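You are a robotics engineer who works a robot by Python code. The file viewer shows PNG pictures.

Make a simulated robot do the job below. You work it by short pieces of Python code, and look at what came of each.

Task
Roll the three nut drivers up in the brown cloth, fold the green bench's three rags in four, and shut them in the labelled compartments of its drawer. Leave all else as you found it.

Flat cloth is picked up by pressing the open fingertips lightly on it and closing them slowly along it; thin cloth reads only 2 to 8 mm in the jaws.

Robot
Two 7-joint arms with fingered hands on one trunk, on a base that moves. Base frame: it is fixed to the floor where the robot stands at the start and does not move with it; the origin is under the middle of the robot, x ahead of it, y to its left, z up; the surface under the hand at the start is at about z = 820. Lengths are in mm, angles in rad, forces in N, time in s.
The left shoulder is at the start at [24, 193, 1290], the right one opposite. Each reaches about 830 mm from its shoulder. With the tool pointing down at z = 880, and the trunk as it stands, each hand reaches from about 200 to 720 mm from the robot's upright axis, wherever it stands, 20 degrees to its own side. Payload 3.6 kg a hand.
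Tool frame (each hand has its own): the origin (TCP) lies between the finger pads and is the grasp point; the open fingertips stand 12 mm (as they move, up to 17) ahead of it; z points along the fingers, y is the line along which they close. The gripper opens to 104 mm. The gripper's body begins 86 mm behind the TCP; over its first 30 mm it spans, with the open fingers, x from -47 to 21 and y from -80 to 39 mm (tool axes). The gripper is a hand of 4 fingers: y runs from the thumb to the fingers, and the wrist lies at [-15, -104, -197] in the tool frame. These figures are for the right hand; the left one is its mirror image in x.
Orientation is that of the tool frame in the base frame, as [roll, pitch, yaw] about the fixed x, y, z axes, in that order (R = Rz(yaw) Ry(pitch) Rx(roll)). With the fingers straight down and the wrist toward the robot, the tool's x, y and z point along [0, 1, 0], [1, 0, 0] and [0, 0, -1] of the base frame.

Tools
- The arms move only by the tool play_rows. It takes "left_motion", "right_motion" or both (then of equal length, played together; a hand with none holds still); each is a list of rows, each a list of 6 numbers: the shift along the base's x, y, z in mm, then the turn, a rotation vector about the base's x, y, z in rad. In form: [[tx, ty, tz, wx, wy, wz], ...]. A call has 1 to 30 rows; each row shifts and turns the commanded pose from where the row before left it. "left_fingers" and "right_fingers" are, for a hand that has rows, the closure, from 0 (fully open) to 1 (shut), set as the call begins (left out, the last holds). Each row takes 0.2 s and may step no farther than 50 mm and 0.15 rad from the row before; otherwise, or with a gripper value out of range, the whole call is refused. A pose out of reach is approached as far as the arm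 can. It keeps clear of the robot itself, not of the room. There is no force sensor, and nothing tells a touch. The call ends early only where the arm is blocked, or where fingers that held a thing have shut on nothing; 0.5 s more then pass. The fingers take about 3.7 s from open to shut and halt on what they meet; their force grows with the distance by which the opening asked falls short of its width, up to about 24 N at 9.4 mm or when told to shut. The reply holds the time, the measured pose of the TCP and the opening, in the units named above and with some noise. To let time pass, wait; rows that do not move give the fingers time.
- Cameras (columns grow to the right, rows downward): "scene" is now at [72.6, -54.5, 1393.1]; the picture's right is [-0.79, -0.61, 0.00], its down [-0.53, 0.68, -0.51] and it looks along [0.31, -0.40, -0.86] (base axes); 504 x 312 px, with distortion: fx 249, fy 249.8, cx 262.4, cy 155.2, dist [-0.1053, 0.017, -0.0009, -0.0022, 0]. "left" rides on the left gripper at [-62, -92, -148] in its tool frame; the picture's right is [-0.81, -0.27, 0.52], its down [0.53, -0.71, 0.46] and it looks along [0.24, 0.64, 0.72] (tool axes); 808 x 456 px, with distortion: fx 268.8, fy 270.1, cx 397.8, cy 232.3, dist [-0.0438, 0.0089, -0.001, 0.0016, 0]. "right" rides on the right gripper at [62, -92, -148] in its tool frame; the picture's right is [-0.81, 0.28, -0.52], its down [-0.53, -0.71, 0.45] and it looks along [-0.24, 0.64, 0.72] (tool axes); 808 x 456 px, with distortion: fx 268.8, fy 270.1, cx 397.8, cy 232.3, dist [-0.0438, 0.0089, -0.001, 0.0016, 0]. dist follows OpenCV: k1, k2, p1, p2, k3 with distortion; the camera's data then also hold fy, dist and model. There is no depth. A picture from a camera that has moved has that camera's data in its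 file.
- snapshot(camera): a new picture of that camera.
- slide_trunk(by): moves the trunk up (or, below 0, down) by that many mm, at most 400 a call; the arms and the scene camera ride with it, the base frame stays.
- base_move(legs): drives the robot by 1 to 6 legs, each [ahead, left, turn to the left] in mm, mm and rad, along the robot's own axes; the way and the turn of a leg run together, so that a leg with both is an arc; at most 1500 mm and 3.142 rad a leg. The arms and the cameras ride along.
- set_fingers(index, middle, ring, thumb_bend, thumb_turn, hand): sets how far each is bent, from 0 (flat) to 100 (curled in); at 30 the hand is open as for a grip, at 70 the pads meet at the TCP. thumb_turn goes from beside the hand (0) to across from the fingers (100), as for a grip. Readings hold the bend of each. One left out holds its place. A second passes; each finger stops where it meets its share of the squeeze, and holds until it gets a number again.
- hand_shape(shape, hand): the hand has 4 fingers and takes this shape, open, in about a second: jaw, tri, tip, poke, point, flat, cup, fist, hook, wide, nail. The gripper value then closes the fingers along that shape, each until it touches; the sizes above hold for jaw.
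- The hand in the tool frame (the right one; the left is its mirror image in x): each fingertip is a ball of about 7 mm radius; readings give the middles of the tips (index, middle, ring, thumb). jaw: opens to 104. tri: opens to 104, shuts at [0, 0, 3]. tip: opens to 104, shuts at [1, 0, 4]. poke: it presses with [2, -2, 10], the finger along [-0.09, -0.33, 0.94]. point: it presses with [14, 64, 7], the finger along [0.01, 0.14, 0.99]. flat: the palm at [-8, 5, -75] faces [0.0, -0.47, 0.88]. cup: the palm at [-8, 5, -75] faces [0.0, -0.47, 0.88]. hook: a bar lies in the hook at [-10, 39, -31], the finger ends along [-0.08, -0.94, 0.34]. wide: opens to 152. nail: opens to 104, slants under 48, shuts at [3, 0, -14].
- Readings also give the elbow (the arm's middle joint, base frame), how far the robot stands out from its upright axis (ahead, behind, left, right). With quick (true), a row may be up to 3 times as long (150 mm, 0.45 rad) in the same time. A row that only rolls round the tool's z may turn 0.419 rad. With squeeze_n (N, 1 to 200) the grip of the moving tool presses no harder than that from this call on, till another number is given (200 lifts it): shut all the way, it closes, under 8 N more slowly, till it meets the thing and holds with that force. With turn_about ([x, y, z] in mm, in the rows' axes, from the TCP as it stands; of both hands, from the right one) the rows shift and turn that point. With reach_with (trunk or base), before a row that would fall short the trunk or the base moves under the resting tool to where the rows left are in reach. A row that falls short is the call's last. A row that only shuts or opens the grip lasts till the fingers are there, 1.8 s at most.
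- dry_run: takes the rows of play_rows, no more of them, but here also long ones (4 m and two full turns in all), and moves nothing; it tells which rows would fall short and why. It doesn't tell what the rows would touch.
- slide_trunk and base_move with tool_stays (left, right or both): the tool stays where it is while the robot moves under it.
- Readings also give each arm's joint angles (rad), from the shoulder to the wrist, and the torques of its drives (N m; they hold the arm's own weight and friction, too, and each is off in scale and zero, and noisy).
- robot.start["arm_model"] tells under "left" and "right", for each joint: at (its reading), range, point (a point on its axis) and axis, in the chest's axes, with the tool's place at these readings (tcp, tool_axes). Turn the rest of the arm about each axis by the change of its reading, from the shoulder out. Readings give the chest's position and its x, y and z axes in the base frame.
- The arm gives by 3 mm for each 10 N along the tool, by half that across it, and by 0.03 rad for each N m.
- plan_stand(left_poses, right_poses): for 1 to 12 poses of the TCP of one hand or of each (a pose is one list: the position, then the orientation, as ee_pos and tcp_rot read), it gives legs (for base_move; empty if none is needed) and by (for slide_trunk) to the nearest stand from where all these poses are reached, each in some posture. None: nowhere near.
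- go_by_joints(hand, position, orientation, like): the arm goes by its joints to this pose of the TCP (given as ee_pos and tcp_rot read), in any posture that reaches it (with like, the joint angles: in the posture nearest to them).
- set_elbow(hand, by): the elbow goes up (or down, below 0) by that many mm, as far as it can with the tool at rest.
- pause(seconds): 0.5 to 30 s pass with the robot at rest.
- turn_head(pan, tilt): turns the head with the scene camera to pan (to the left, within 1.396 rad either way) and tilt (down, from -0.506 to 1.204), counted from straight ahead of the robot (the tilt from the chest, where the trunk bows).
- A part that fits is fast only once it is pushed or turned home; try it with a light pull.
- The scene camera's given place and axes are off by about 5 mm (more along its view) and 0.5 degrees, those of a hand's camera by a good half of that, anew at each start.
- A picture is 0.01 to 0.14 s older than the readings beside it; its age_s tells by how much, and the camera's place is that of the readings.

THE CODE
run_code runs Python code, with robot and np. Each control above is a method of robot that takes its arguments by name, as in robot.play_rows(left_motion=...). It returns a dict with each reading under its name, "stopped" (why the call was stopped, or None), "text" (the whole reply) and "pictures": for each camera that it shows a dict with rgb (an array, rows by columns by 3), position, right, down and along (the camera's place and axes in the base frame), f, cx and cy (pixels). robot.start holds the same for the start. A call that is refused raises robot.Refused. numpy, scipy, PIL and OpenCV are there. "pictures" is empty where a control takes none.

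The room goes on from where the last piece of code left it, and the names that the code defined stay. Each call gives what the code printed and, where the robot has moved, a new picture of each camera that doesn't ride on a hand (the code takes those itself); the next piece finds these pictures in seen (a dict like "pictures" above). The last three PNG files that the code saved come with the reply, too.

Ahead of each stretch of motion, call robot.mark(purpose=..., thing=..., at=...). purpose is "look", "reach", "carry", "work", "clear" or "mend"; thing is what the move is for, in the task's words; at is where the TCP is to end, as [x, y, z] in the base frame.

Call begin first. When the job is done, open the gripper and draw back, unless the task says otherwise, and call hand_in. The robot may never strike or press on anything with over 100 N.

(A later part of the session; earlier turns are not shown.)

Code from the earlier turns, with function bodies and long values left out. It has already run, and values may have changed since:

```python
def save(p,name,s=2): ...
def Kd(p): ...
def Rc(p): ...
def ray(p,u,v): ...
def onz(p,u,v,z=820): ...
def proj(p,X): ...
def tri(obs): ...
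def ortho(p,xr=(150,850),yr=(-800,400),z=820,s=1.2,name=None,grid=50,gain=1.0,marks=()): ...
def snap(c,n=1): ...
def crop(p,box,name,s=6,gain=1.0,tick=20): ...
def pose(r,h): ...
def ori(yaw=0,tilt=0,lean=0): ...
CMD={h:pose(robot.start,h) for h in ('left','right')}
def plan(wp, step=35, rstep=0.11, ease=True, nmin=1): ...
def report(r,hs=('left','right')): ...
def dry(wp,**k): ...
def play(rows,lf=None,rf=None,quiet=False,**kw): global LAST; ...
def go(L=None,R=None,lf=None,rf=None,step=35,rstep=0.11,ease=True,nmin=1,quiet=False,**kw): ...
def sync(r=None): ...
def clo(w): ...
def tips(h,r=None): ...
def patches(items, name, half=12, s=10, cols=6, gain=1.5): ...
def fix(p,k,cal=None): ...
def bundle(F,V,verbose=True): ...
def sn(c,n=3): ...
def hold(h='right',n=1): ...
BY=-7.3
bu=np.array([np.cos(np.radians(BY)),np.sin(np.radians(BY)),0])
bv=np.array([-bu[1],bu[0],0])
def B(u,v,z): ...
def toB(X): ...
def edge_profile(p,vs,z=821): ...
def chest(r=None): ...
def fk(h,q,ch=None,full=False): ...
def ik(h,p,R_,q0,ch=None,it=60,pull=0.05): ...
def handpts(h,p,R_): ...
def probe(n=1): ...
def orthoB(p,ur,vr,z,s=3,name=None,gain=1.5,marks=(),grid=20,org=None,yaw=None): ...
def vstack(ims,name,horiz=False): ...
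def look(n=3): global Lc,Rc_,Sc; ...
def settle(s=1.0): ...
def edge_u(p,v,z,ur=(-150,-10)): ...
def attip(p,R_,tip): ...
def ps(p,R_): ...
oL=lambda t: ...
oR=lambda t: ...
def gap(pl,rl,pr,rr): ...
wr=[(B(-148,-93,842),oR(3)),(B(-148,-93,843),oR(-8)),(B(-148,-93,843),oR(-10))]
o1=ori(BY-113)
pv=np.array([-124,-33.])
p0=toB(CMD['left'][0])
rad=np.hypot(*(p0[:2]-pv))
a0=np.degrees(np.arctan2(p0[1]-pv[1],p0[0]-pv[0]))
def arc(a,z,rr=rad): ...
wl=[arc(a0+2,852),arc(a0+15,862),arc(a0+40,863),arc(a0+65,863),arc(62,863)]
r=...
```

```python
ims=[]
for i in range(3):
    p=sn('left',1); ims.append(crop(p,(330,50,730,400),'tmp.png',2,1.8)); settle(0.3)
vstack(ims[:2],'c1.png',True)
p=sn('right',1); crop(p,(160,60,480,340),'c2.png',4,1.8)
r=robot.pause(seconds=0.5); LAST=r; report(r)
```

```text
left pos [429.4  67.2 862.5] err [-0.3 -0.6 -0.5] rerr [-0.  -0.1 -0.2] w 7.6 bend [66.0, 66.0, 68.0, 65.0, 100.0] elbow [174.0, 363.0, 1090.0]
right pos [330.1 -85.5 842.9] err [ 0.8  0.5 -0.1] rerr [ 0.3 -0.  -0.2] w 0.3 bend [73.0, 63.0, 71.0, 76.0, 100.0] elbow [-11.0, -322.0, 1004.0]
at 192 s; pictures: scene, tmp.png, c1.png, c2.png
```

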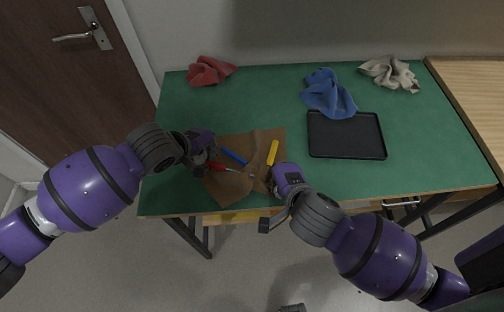

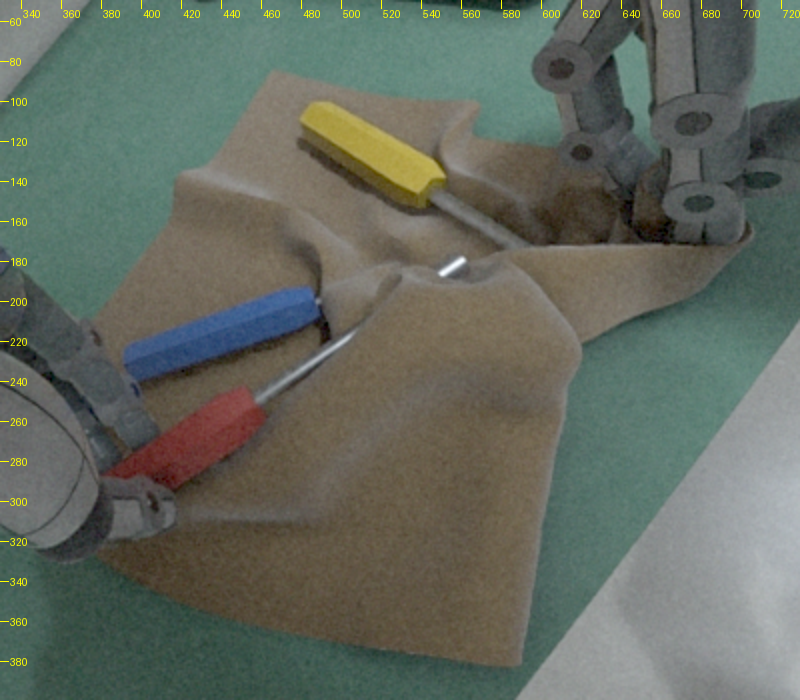

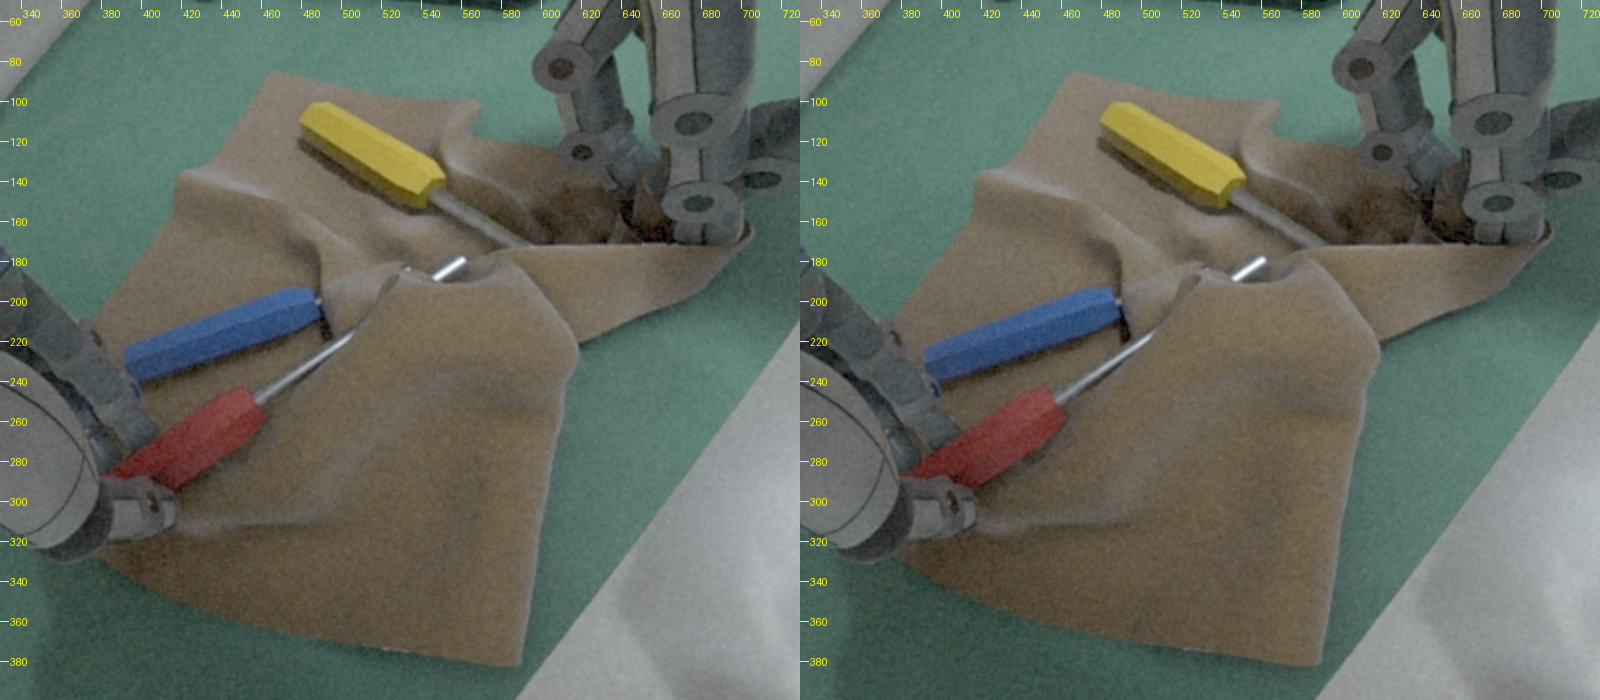

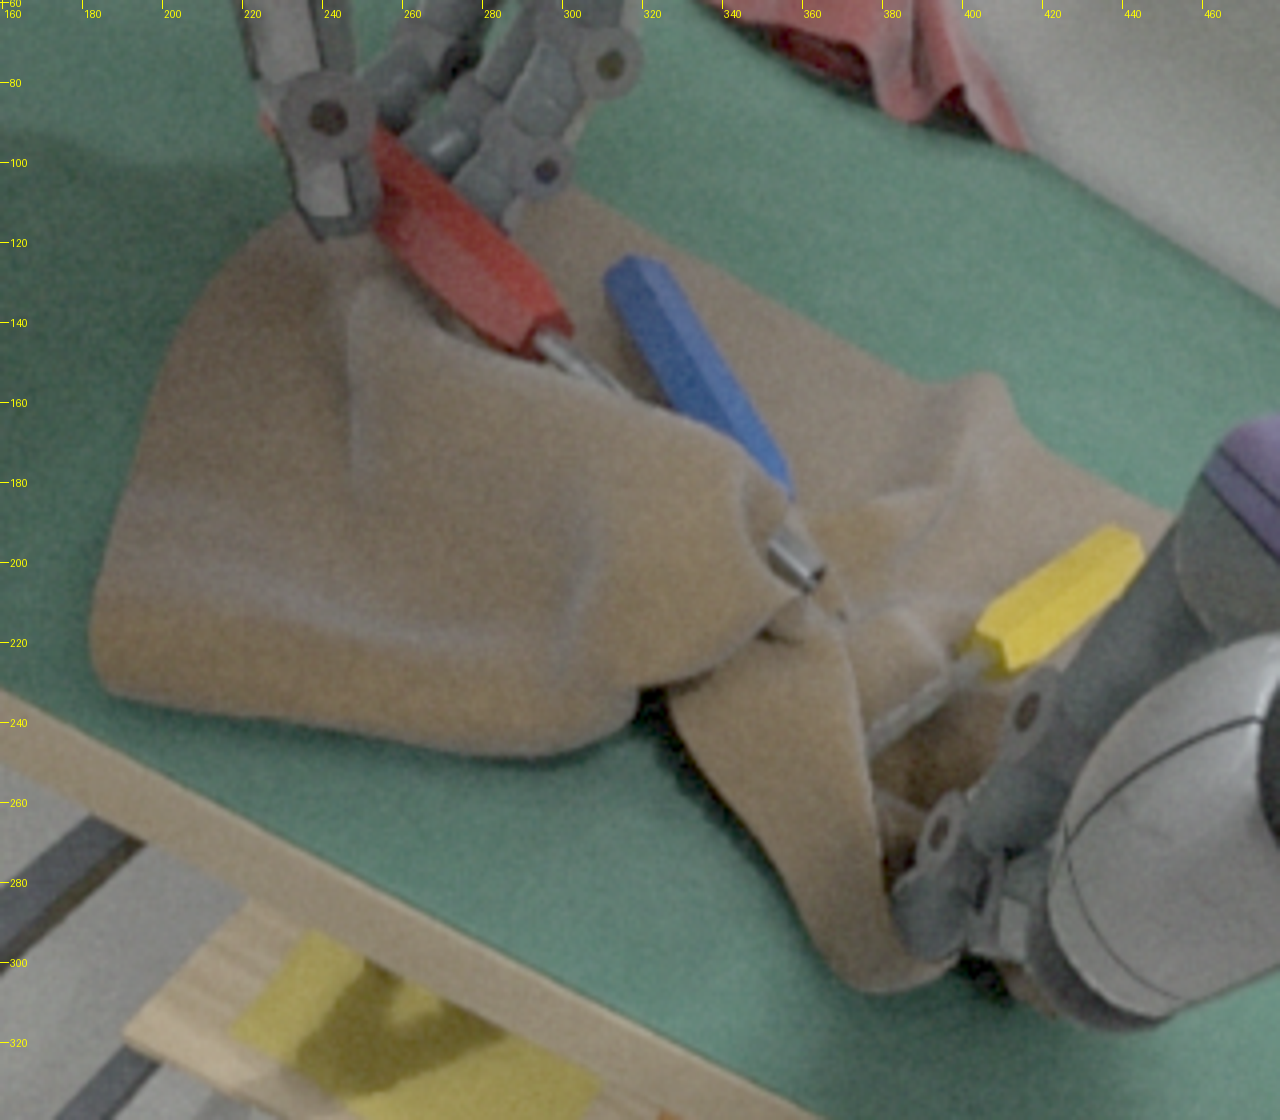

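```python
def errs(r):
    return (pose(r,'left')[0]-CMD['left'][0]),(pose(r,'right')[0]-CMD['right'][0])
d=28; ax_=np.cos(np.radians(62))*bu+np.sin(np.radians(62))*bv
for i in range(6):
    d+=4
    r=go(L=[arc(62,863,rad+d)],quiet=True,nmin=2,ease=False); e,e2=errs(r); print(d,(e@ax_).round(1),(e2@ax_).round(1),r['left_gripper_width'],r['clock'])
    if -e@ax_>1.8: break
look(1); crop(Lc,(330,50,730,400),'c1.png',3,1.8); crop(Rc_,(160,60,480,340),'c2.png',4,1.8)
```

```text
32 -0.7 1.2 7.6 196.3
36 -1.3 1.6 7.6 197.3
40 -3.0 1.9 7.6 197.9
at 199 s; pictures: scene, c1.png, c2.png
```

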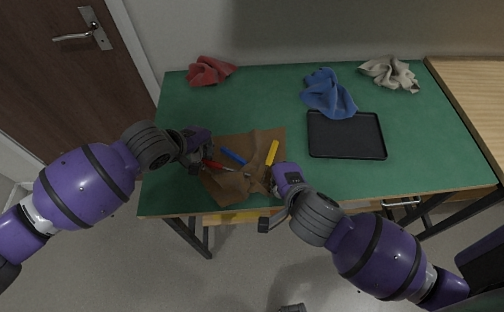

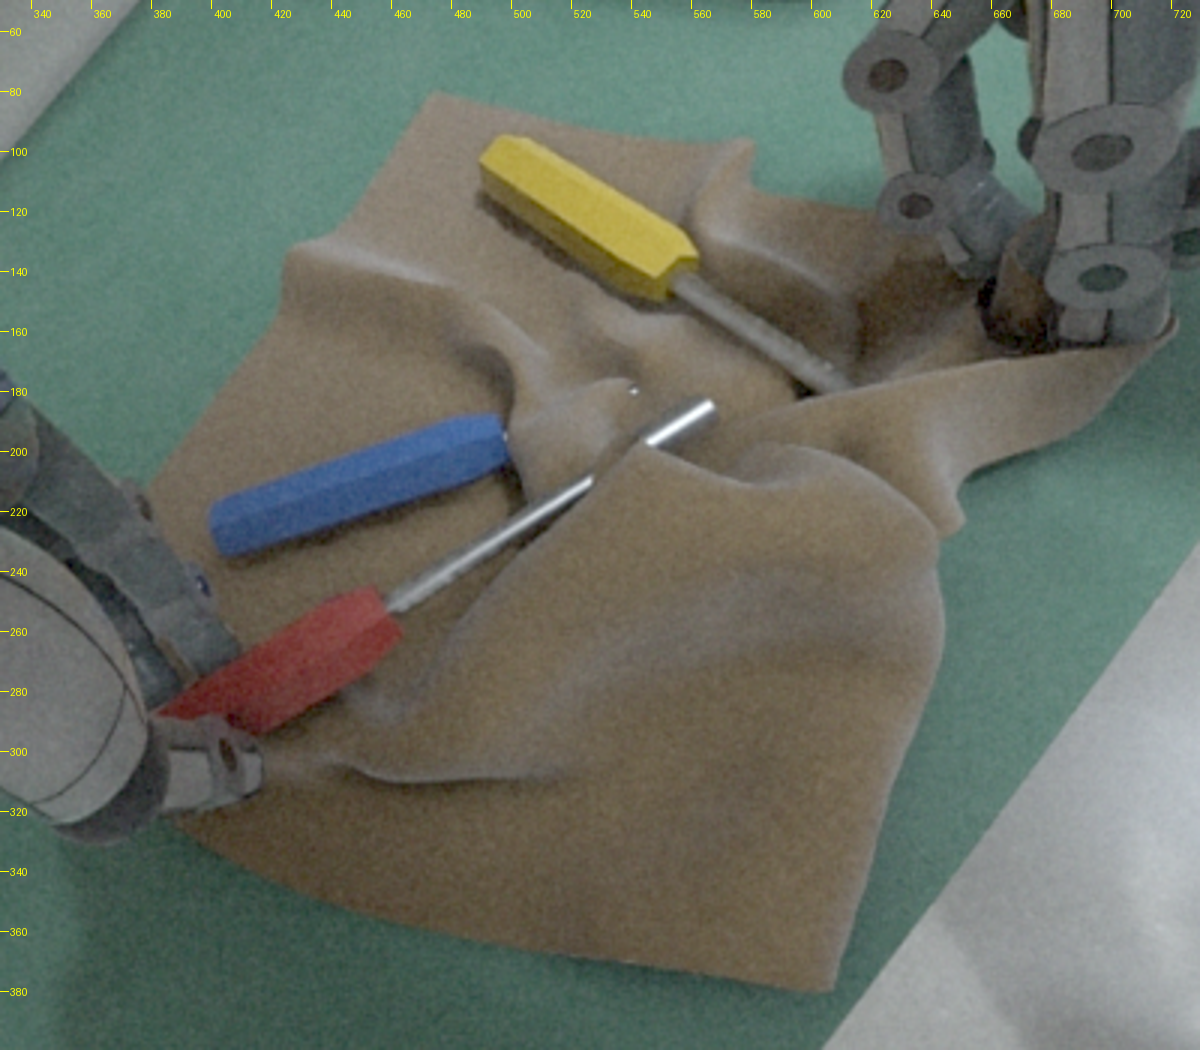

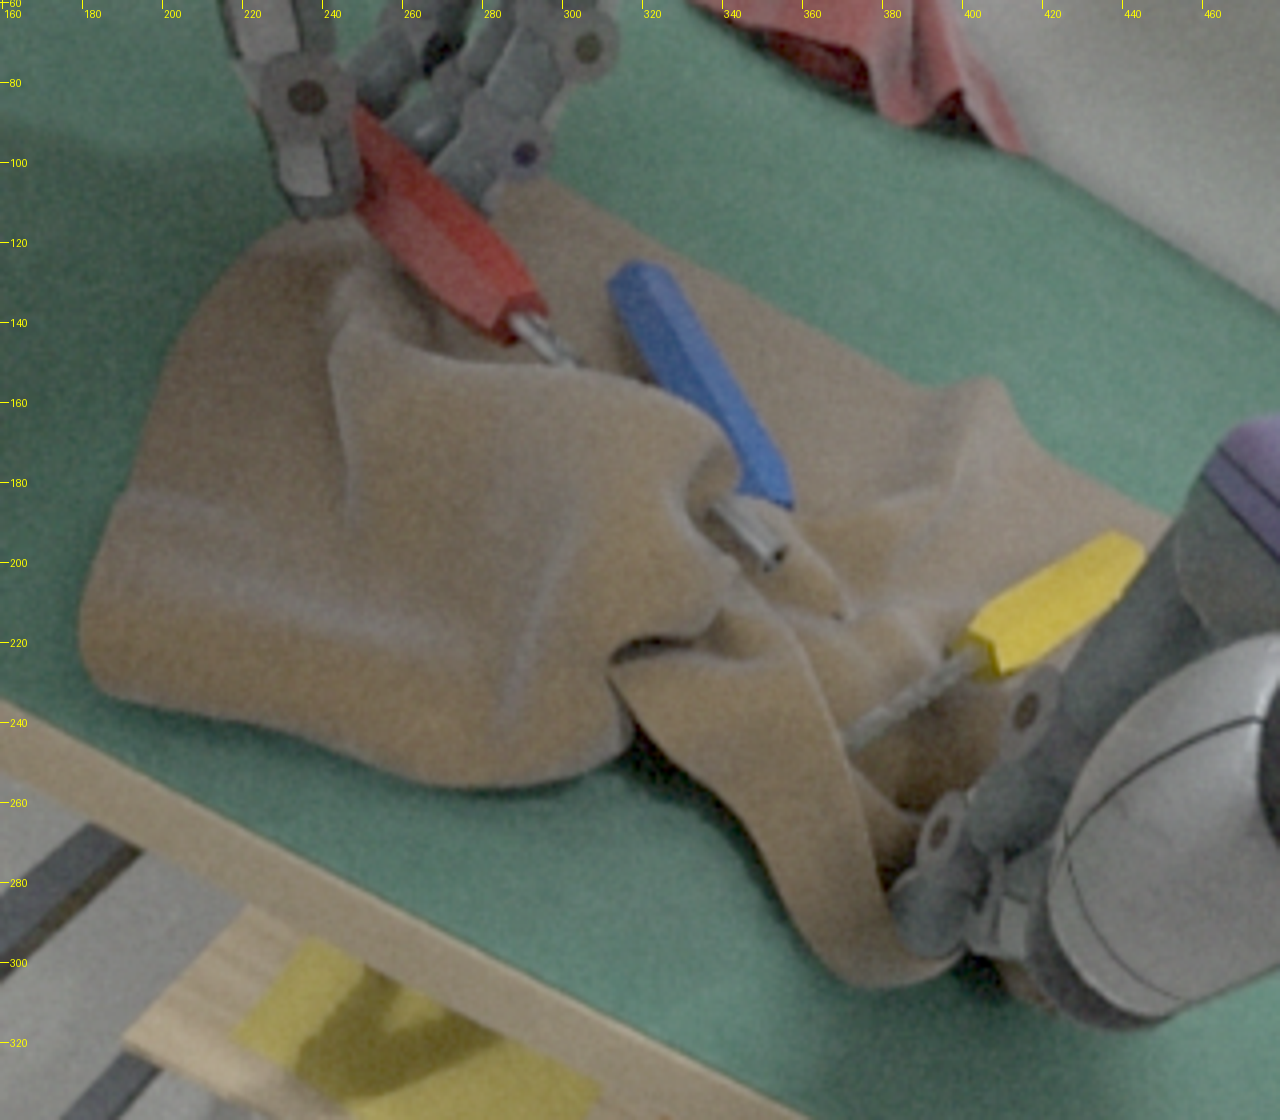

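```python
r=robot.pause(seconds=0.5); LAST=r; e,e2=errs(r); print(e@ax_,e2@ax_)
look(5); crop(Lc,(470,140,660,270),'c1.png',7,1.8); crop(Rc_,(270,130,410,270),'c2.png',8,1.8); crop(Sc,(195,115,300,215),'c3.png',10,1.8)
```

```text
-2.3416693932157586 2.0525781517718547
at 206 s; pictures: scene, c1.png, c2.png, c3.png
```

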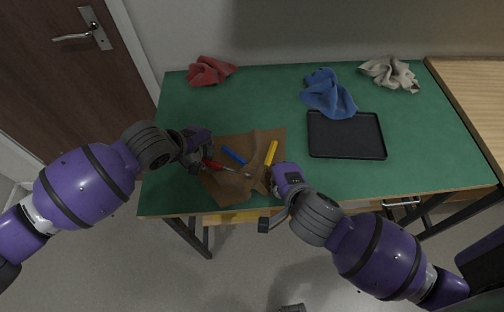

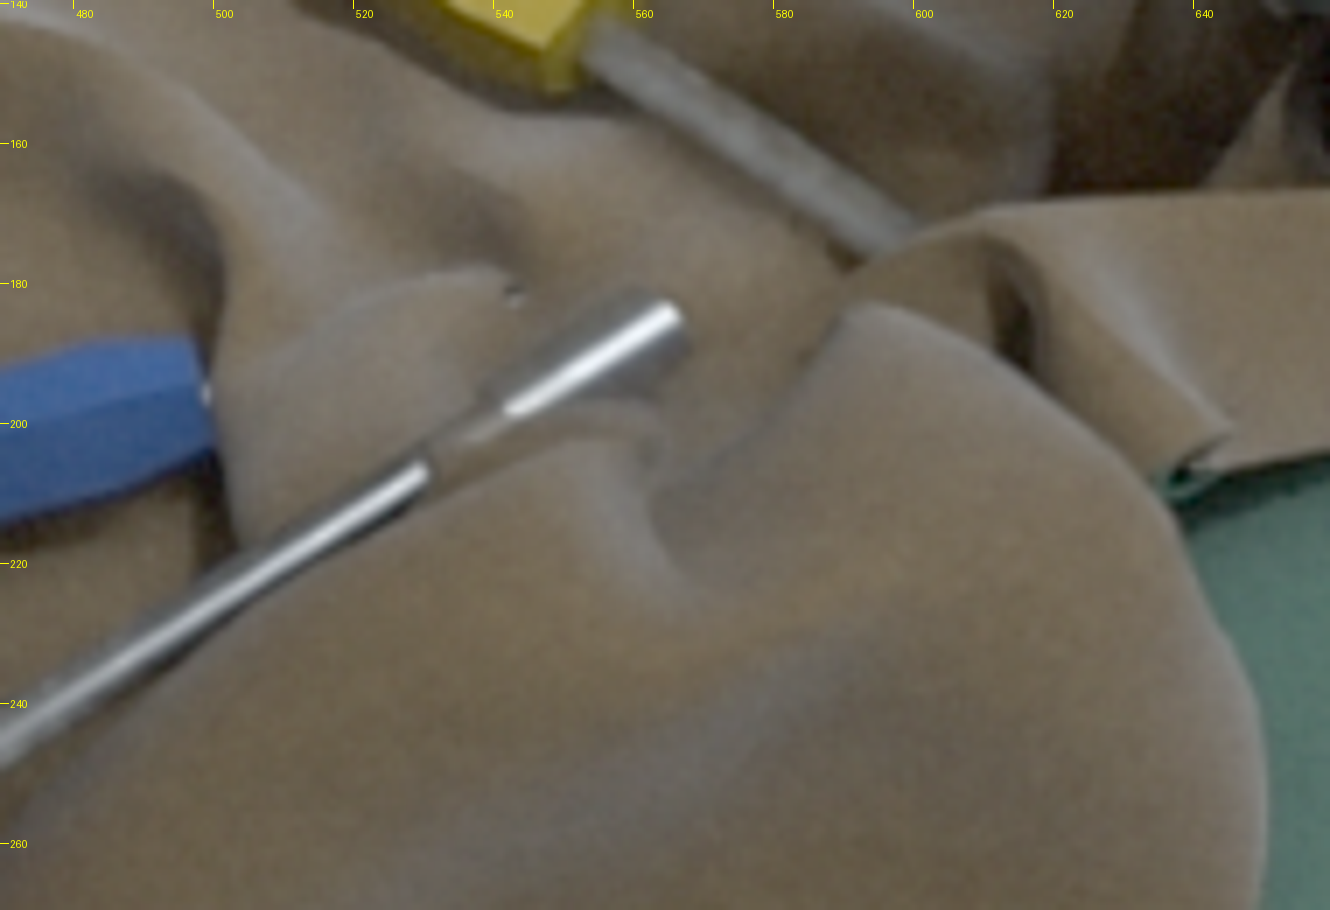

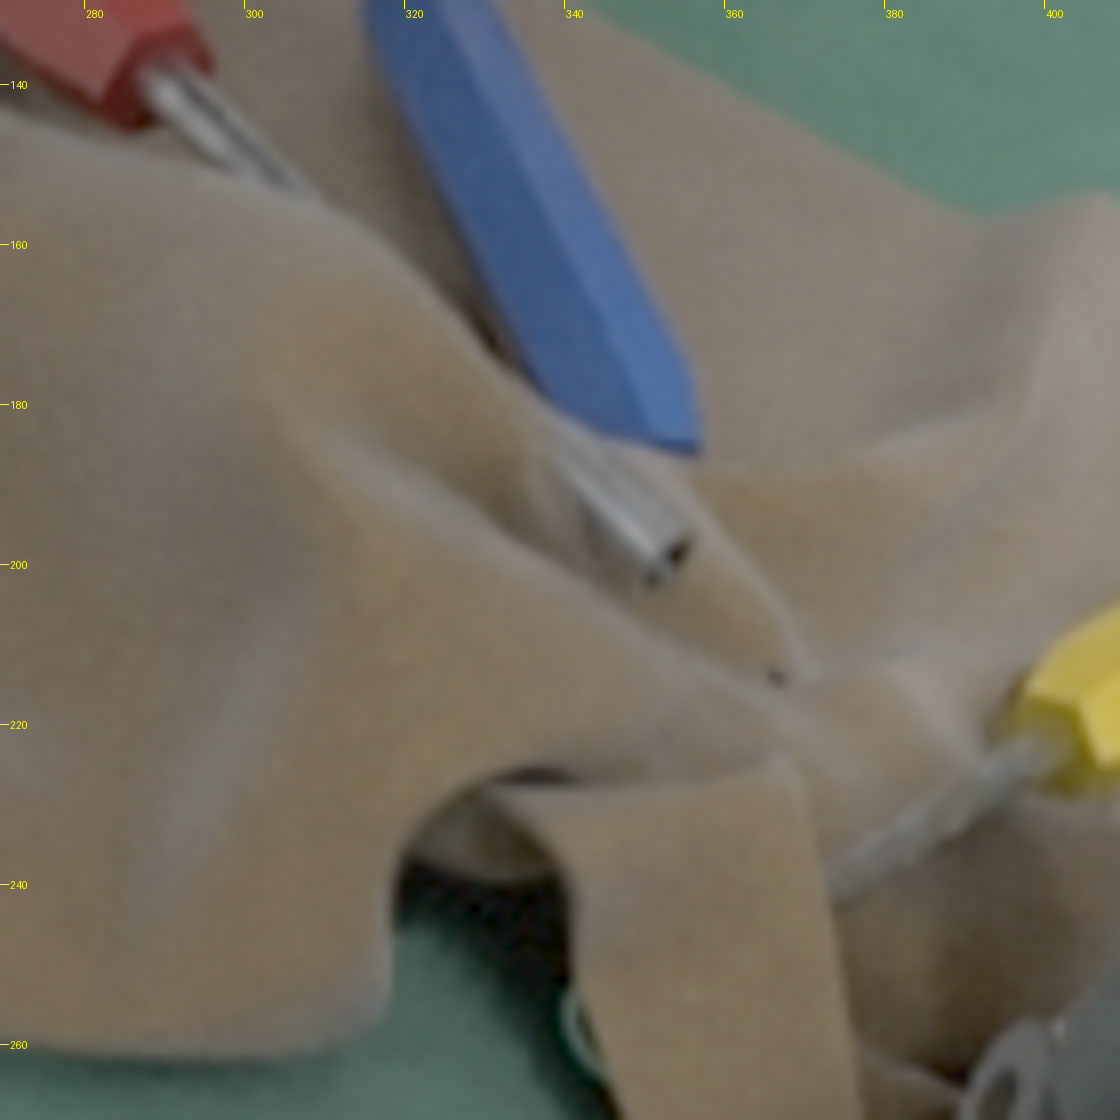

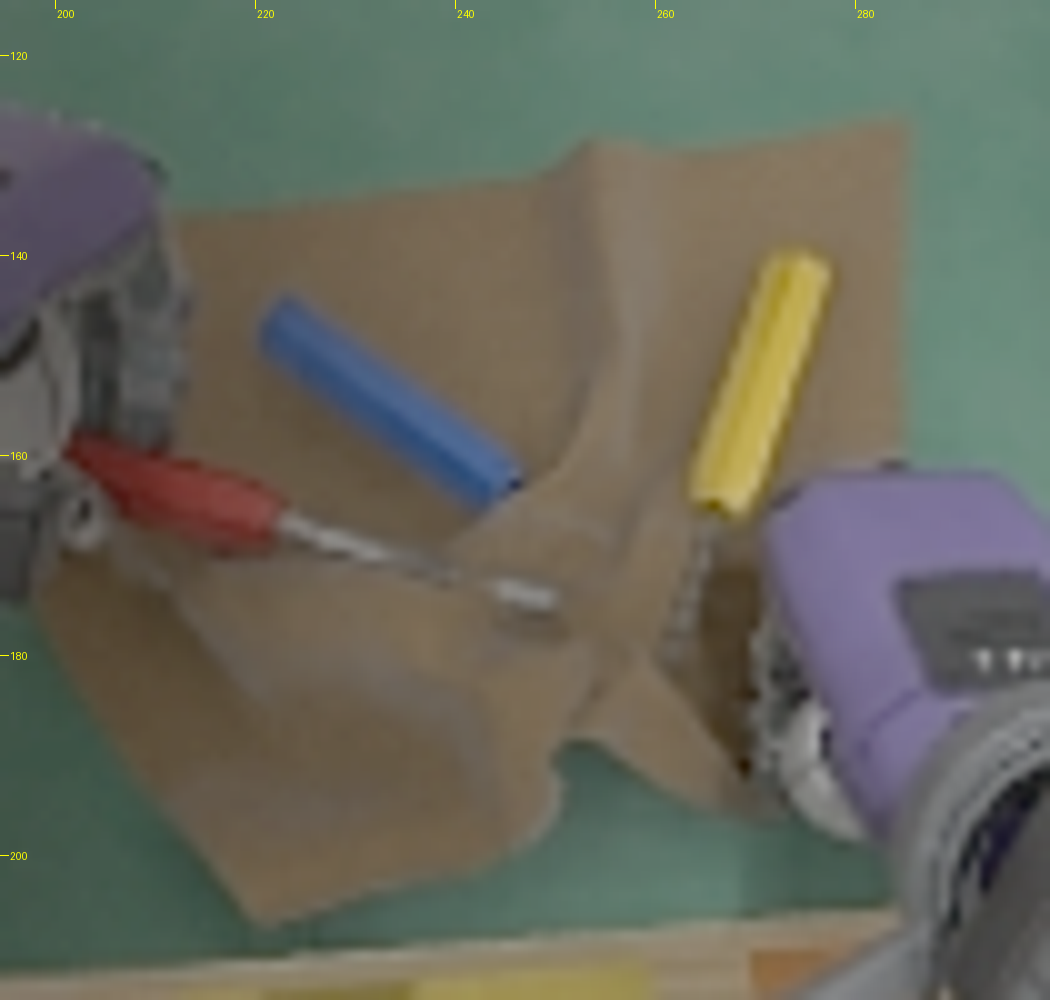

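```python
z=863
for i in range(8):
    d+=1.5; z+=1
    r=go(L=[arc(62,z,rad+d)],quiet=True,nmin=3,ease=False); e,e2=errs(r); print(d,(e@ax_).round(1),(e2@ax_).round(1),r['left_gripper_width'],r['clock'])
    if -e@ax_<1.0 or -e@ax_>5.5: break
settle(); look(2); crop(Lc,(330,50,730,400),'c1.png',3,1.8); crop(Rc_,(160,60,480,340),'c2.png',4,1.8)
```

```text
41.5 -2.9 2.1 7.6 210.1
43.0 -3.0 2.3 7.6 211.0
44.5 -3.9 2.5 7.6 211.9
46.0 -3.8 2.7 7.6 212.7
47.5 -4.3 2.8 7.6 213.4
49.0 -4.3 3.1 7.6 214.2
50.5 -4.6 3.4 7.6 215.3
52.0 -4.4 3.4 7.6 216.1
at 218 s; pictures: scene, c1.png, c2.png
```

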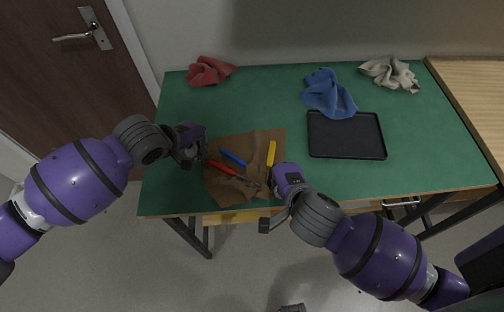

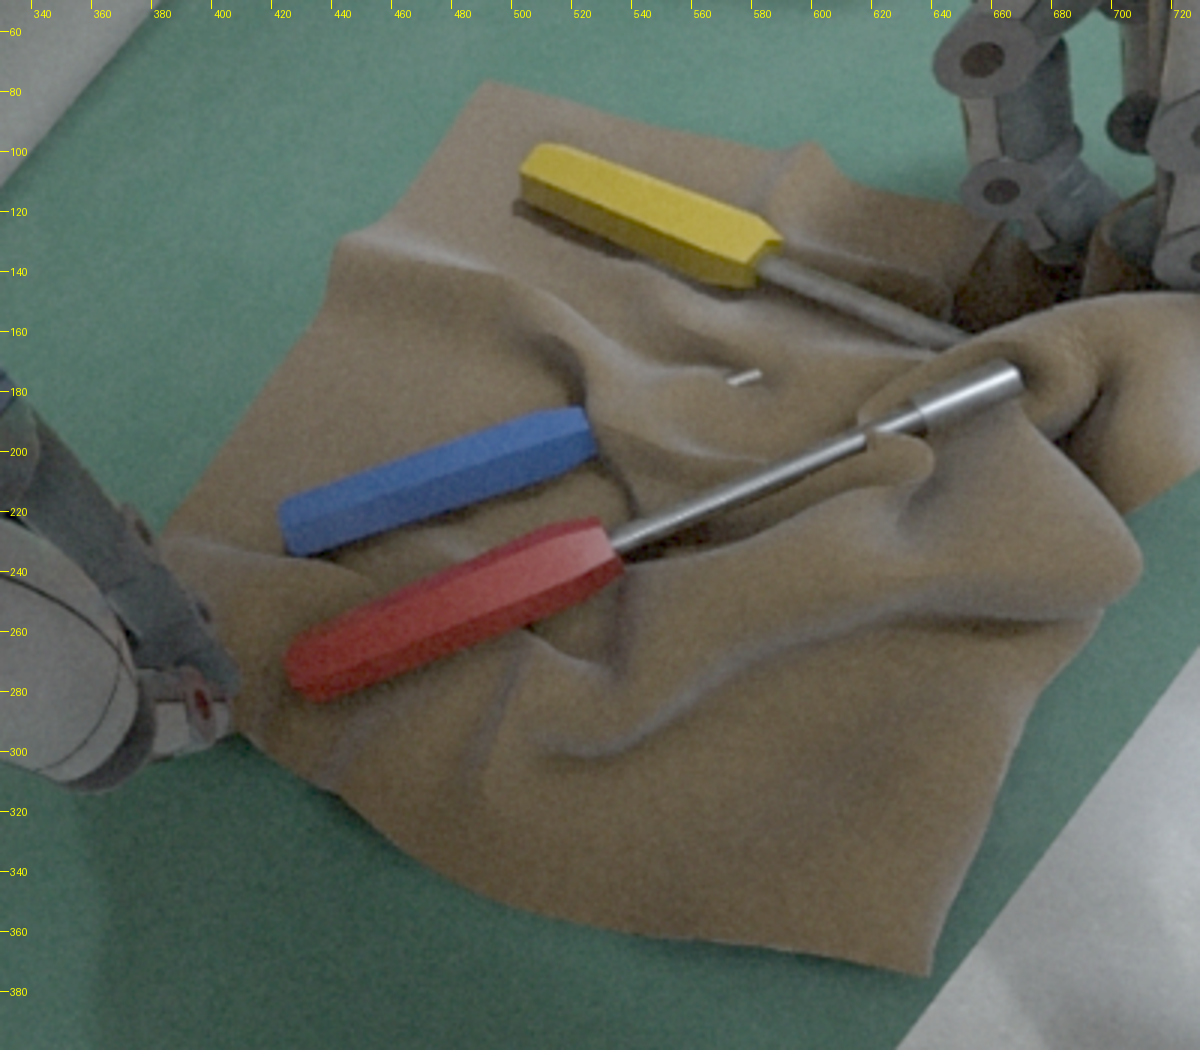

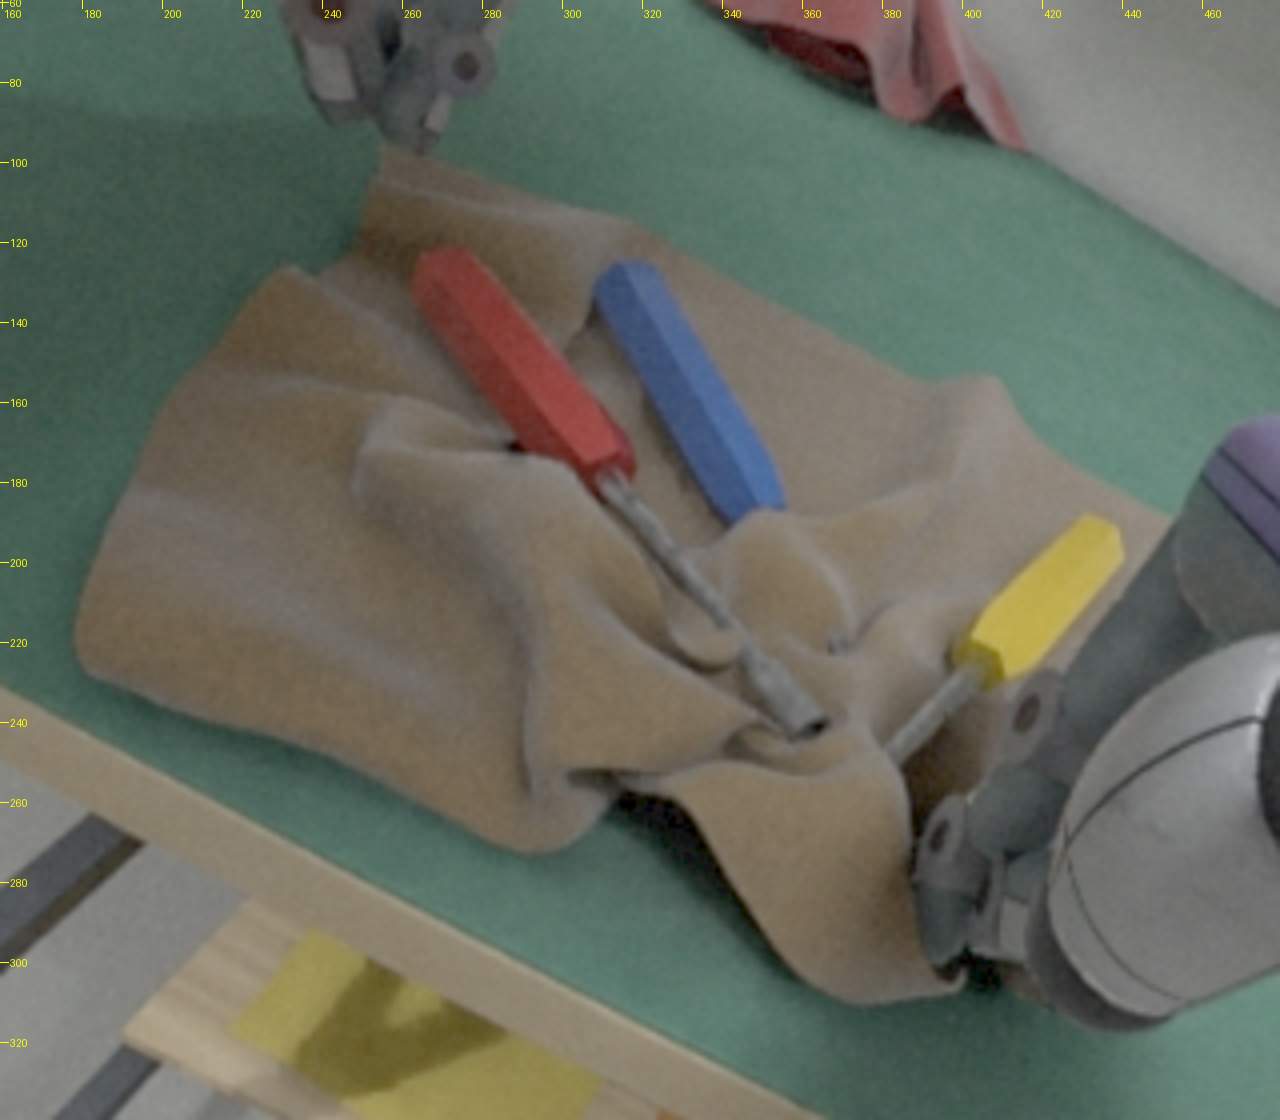

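```python
robot.mark(purpose='mend',thing='brown cloth and nut drivers',at=B(-120,-150,900).tolist())
r=go(R=[(B(-148,-93,844),oR(-6))],rf=clo(22),nmin=5,quiet=True)
wl=[(B(-40,95,885),ori(BY-20,5)),(B(-50,105,905),ori(BY-15,12))]
wr=[(B(-152,-100,872),oR(-2)),(B(-110,-140,905),ori(BY+15,12))]
r=go(L=wl,R=wr,lf=clo(32),rf=clo(28),step=12)
settle(); look(5); save(Lc,'left.png'); save(Rc_,'right.png'); crop(Sc,(175,105,315,235),'c3.png',8,1.8)
```

```text
right pos [329.9 -85.6 842.8] err [ 0.6  0.4 -1.2] rerr [ 0.  -4.  -0.1] w 3.9 bend [74.0, 63.0, 70.0, 74.0, 100.0] elbow [-11.0, -322.0, 1004.0]
STOPPED stopped in row 1 (left hand): the held thing left the tool; the commanded pose is now the measured one
["right joints allow a turn about the tool's z of: [0.698, -1.396]", 'stopped in row 1 (left hand): the held thing left the tool; the commanded pose is now the measured one']
left pos [453.   97.3 904.1] err [ 1.4 -0.6 -0.9] rerr [-0.2  0.1  0. ] w 30.8 bend [57.0, 58.0, 58.0, 58.0, 100.0] elbow [212.0, 353.0, 1118.0]
right pos [ 361.6 -137.   903.8] err [ 0.6  0.5 -1.2] rerr [ 1.1 -3.8  0.2] w 29.1 bend [59.0, 59.0, 59.0, 58.0, 100.0] elbow [87.0, -355.0, 1035.0]
["left joints allow a turn about the tool's z of: [1.92, -2.443]", "right joints allow a turn about the tool's z of: [1.222, -3.84]"]
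at 221 s; pictures: scene, left.png, right.png, c3.png
```

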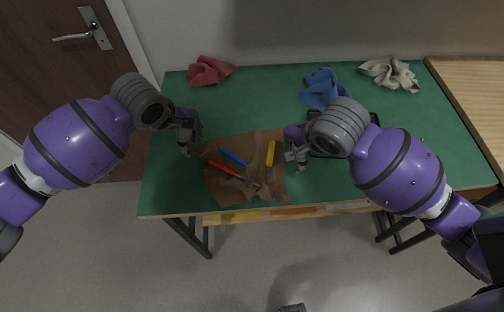

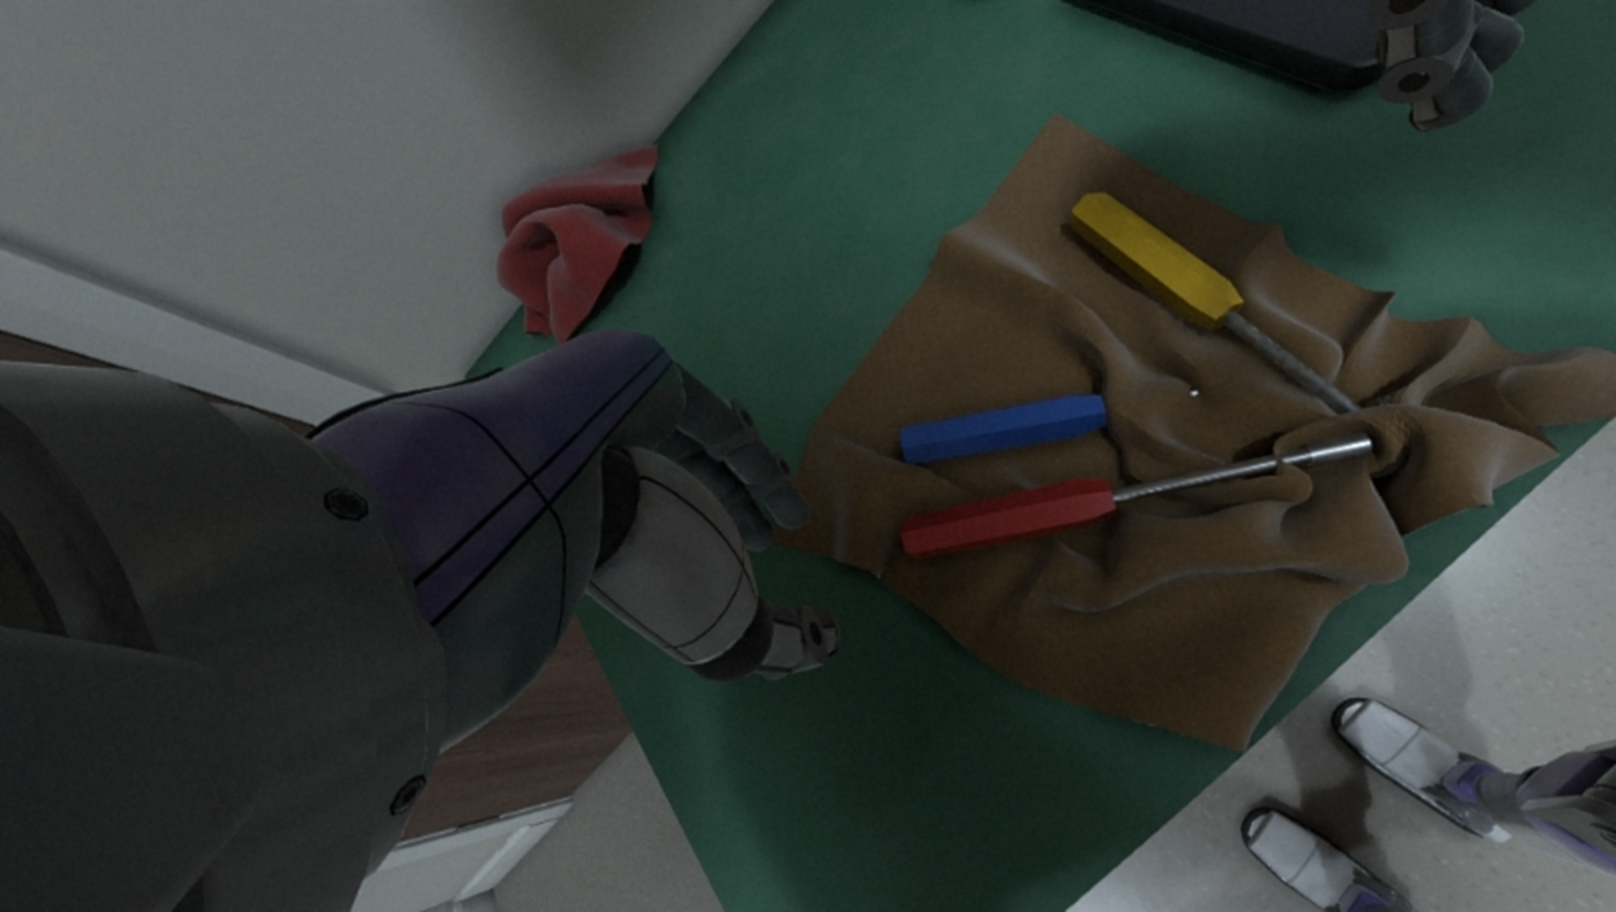

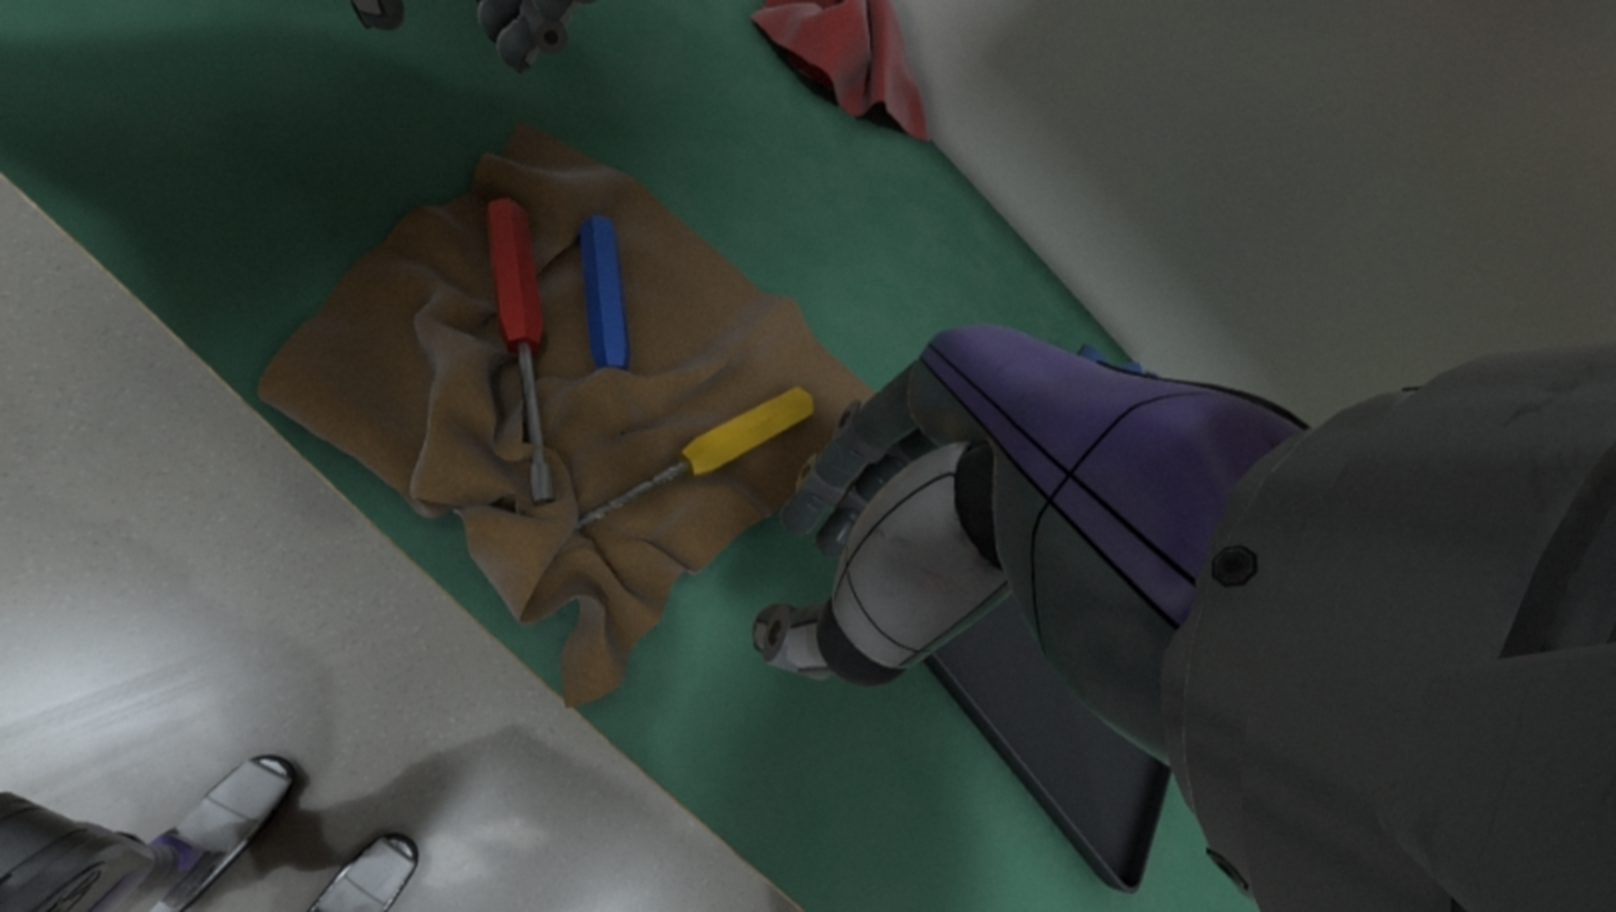

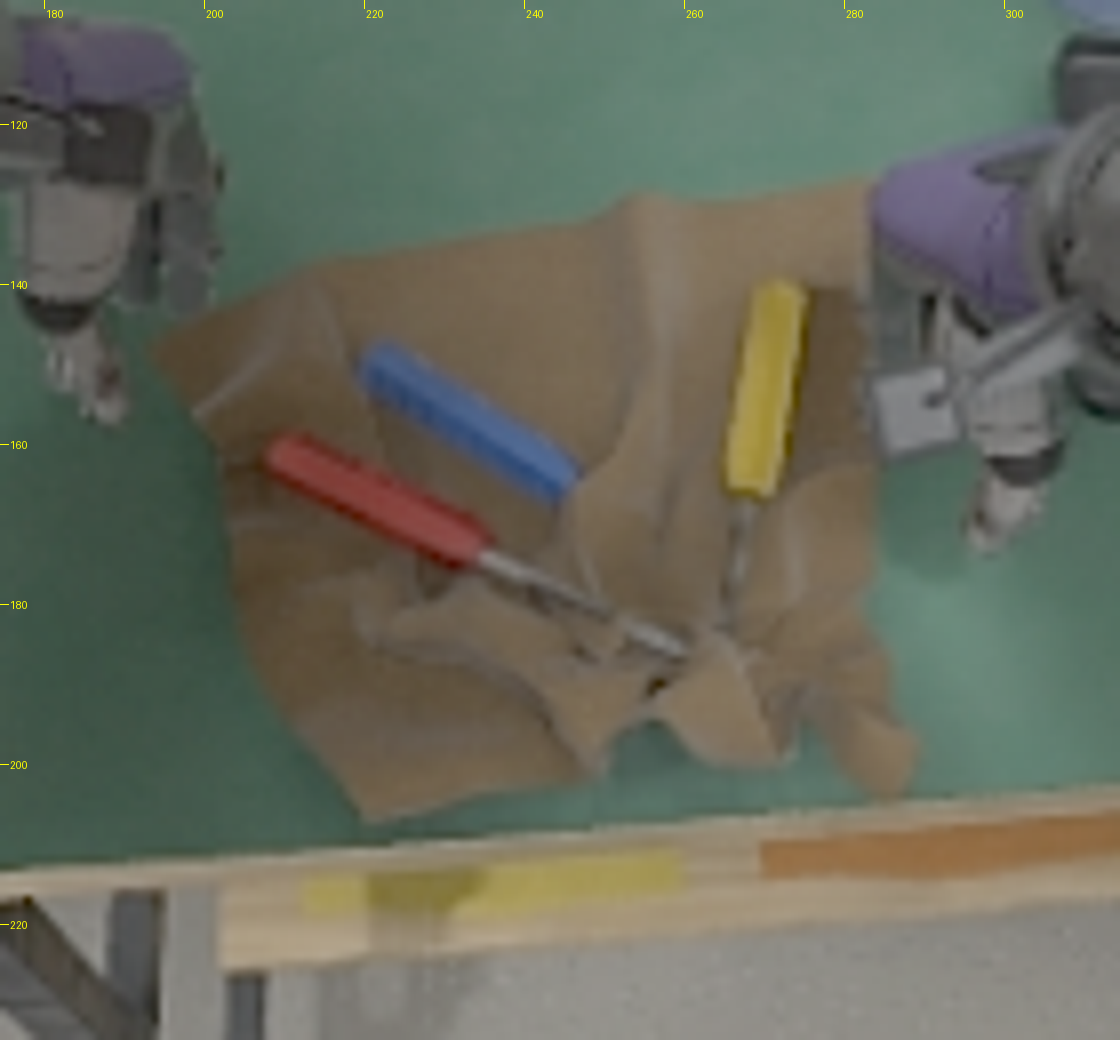

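```python
sync()
_play=play
def play(rows,lf=None,rf=None,quiet=False,**kw):
    r=_play(rows,lf,rf,quiet,**kw)
    if r['stopped']: sync(r)
    return r
look(10); crop(Lc,(520,120,800,310),'c1.png',5,2.0); crop(Rc_,(190,160,370,360),'c2.png',6,2.0)
```

```text
at 221 s; pictures: c1.png, c2.png
```

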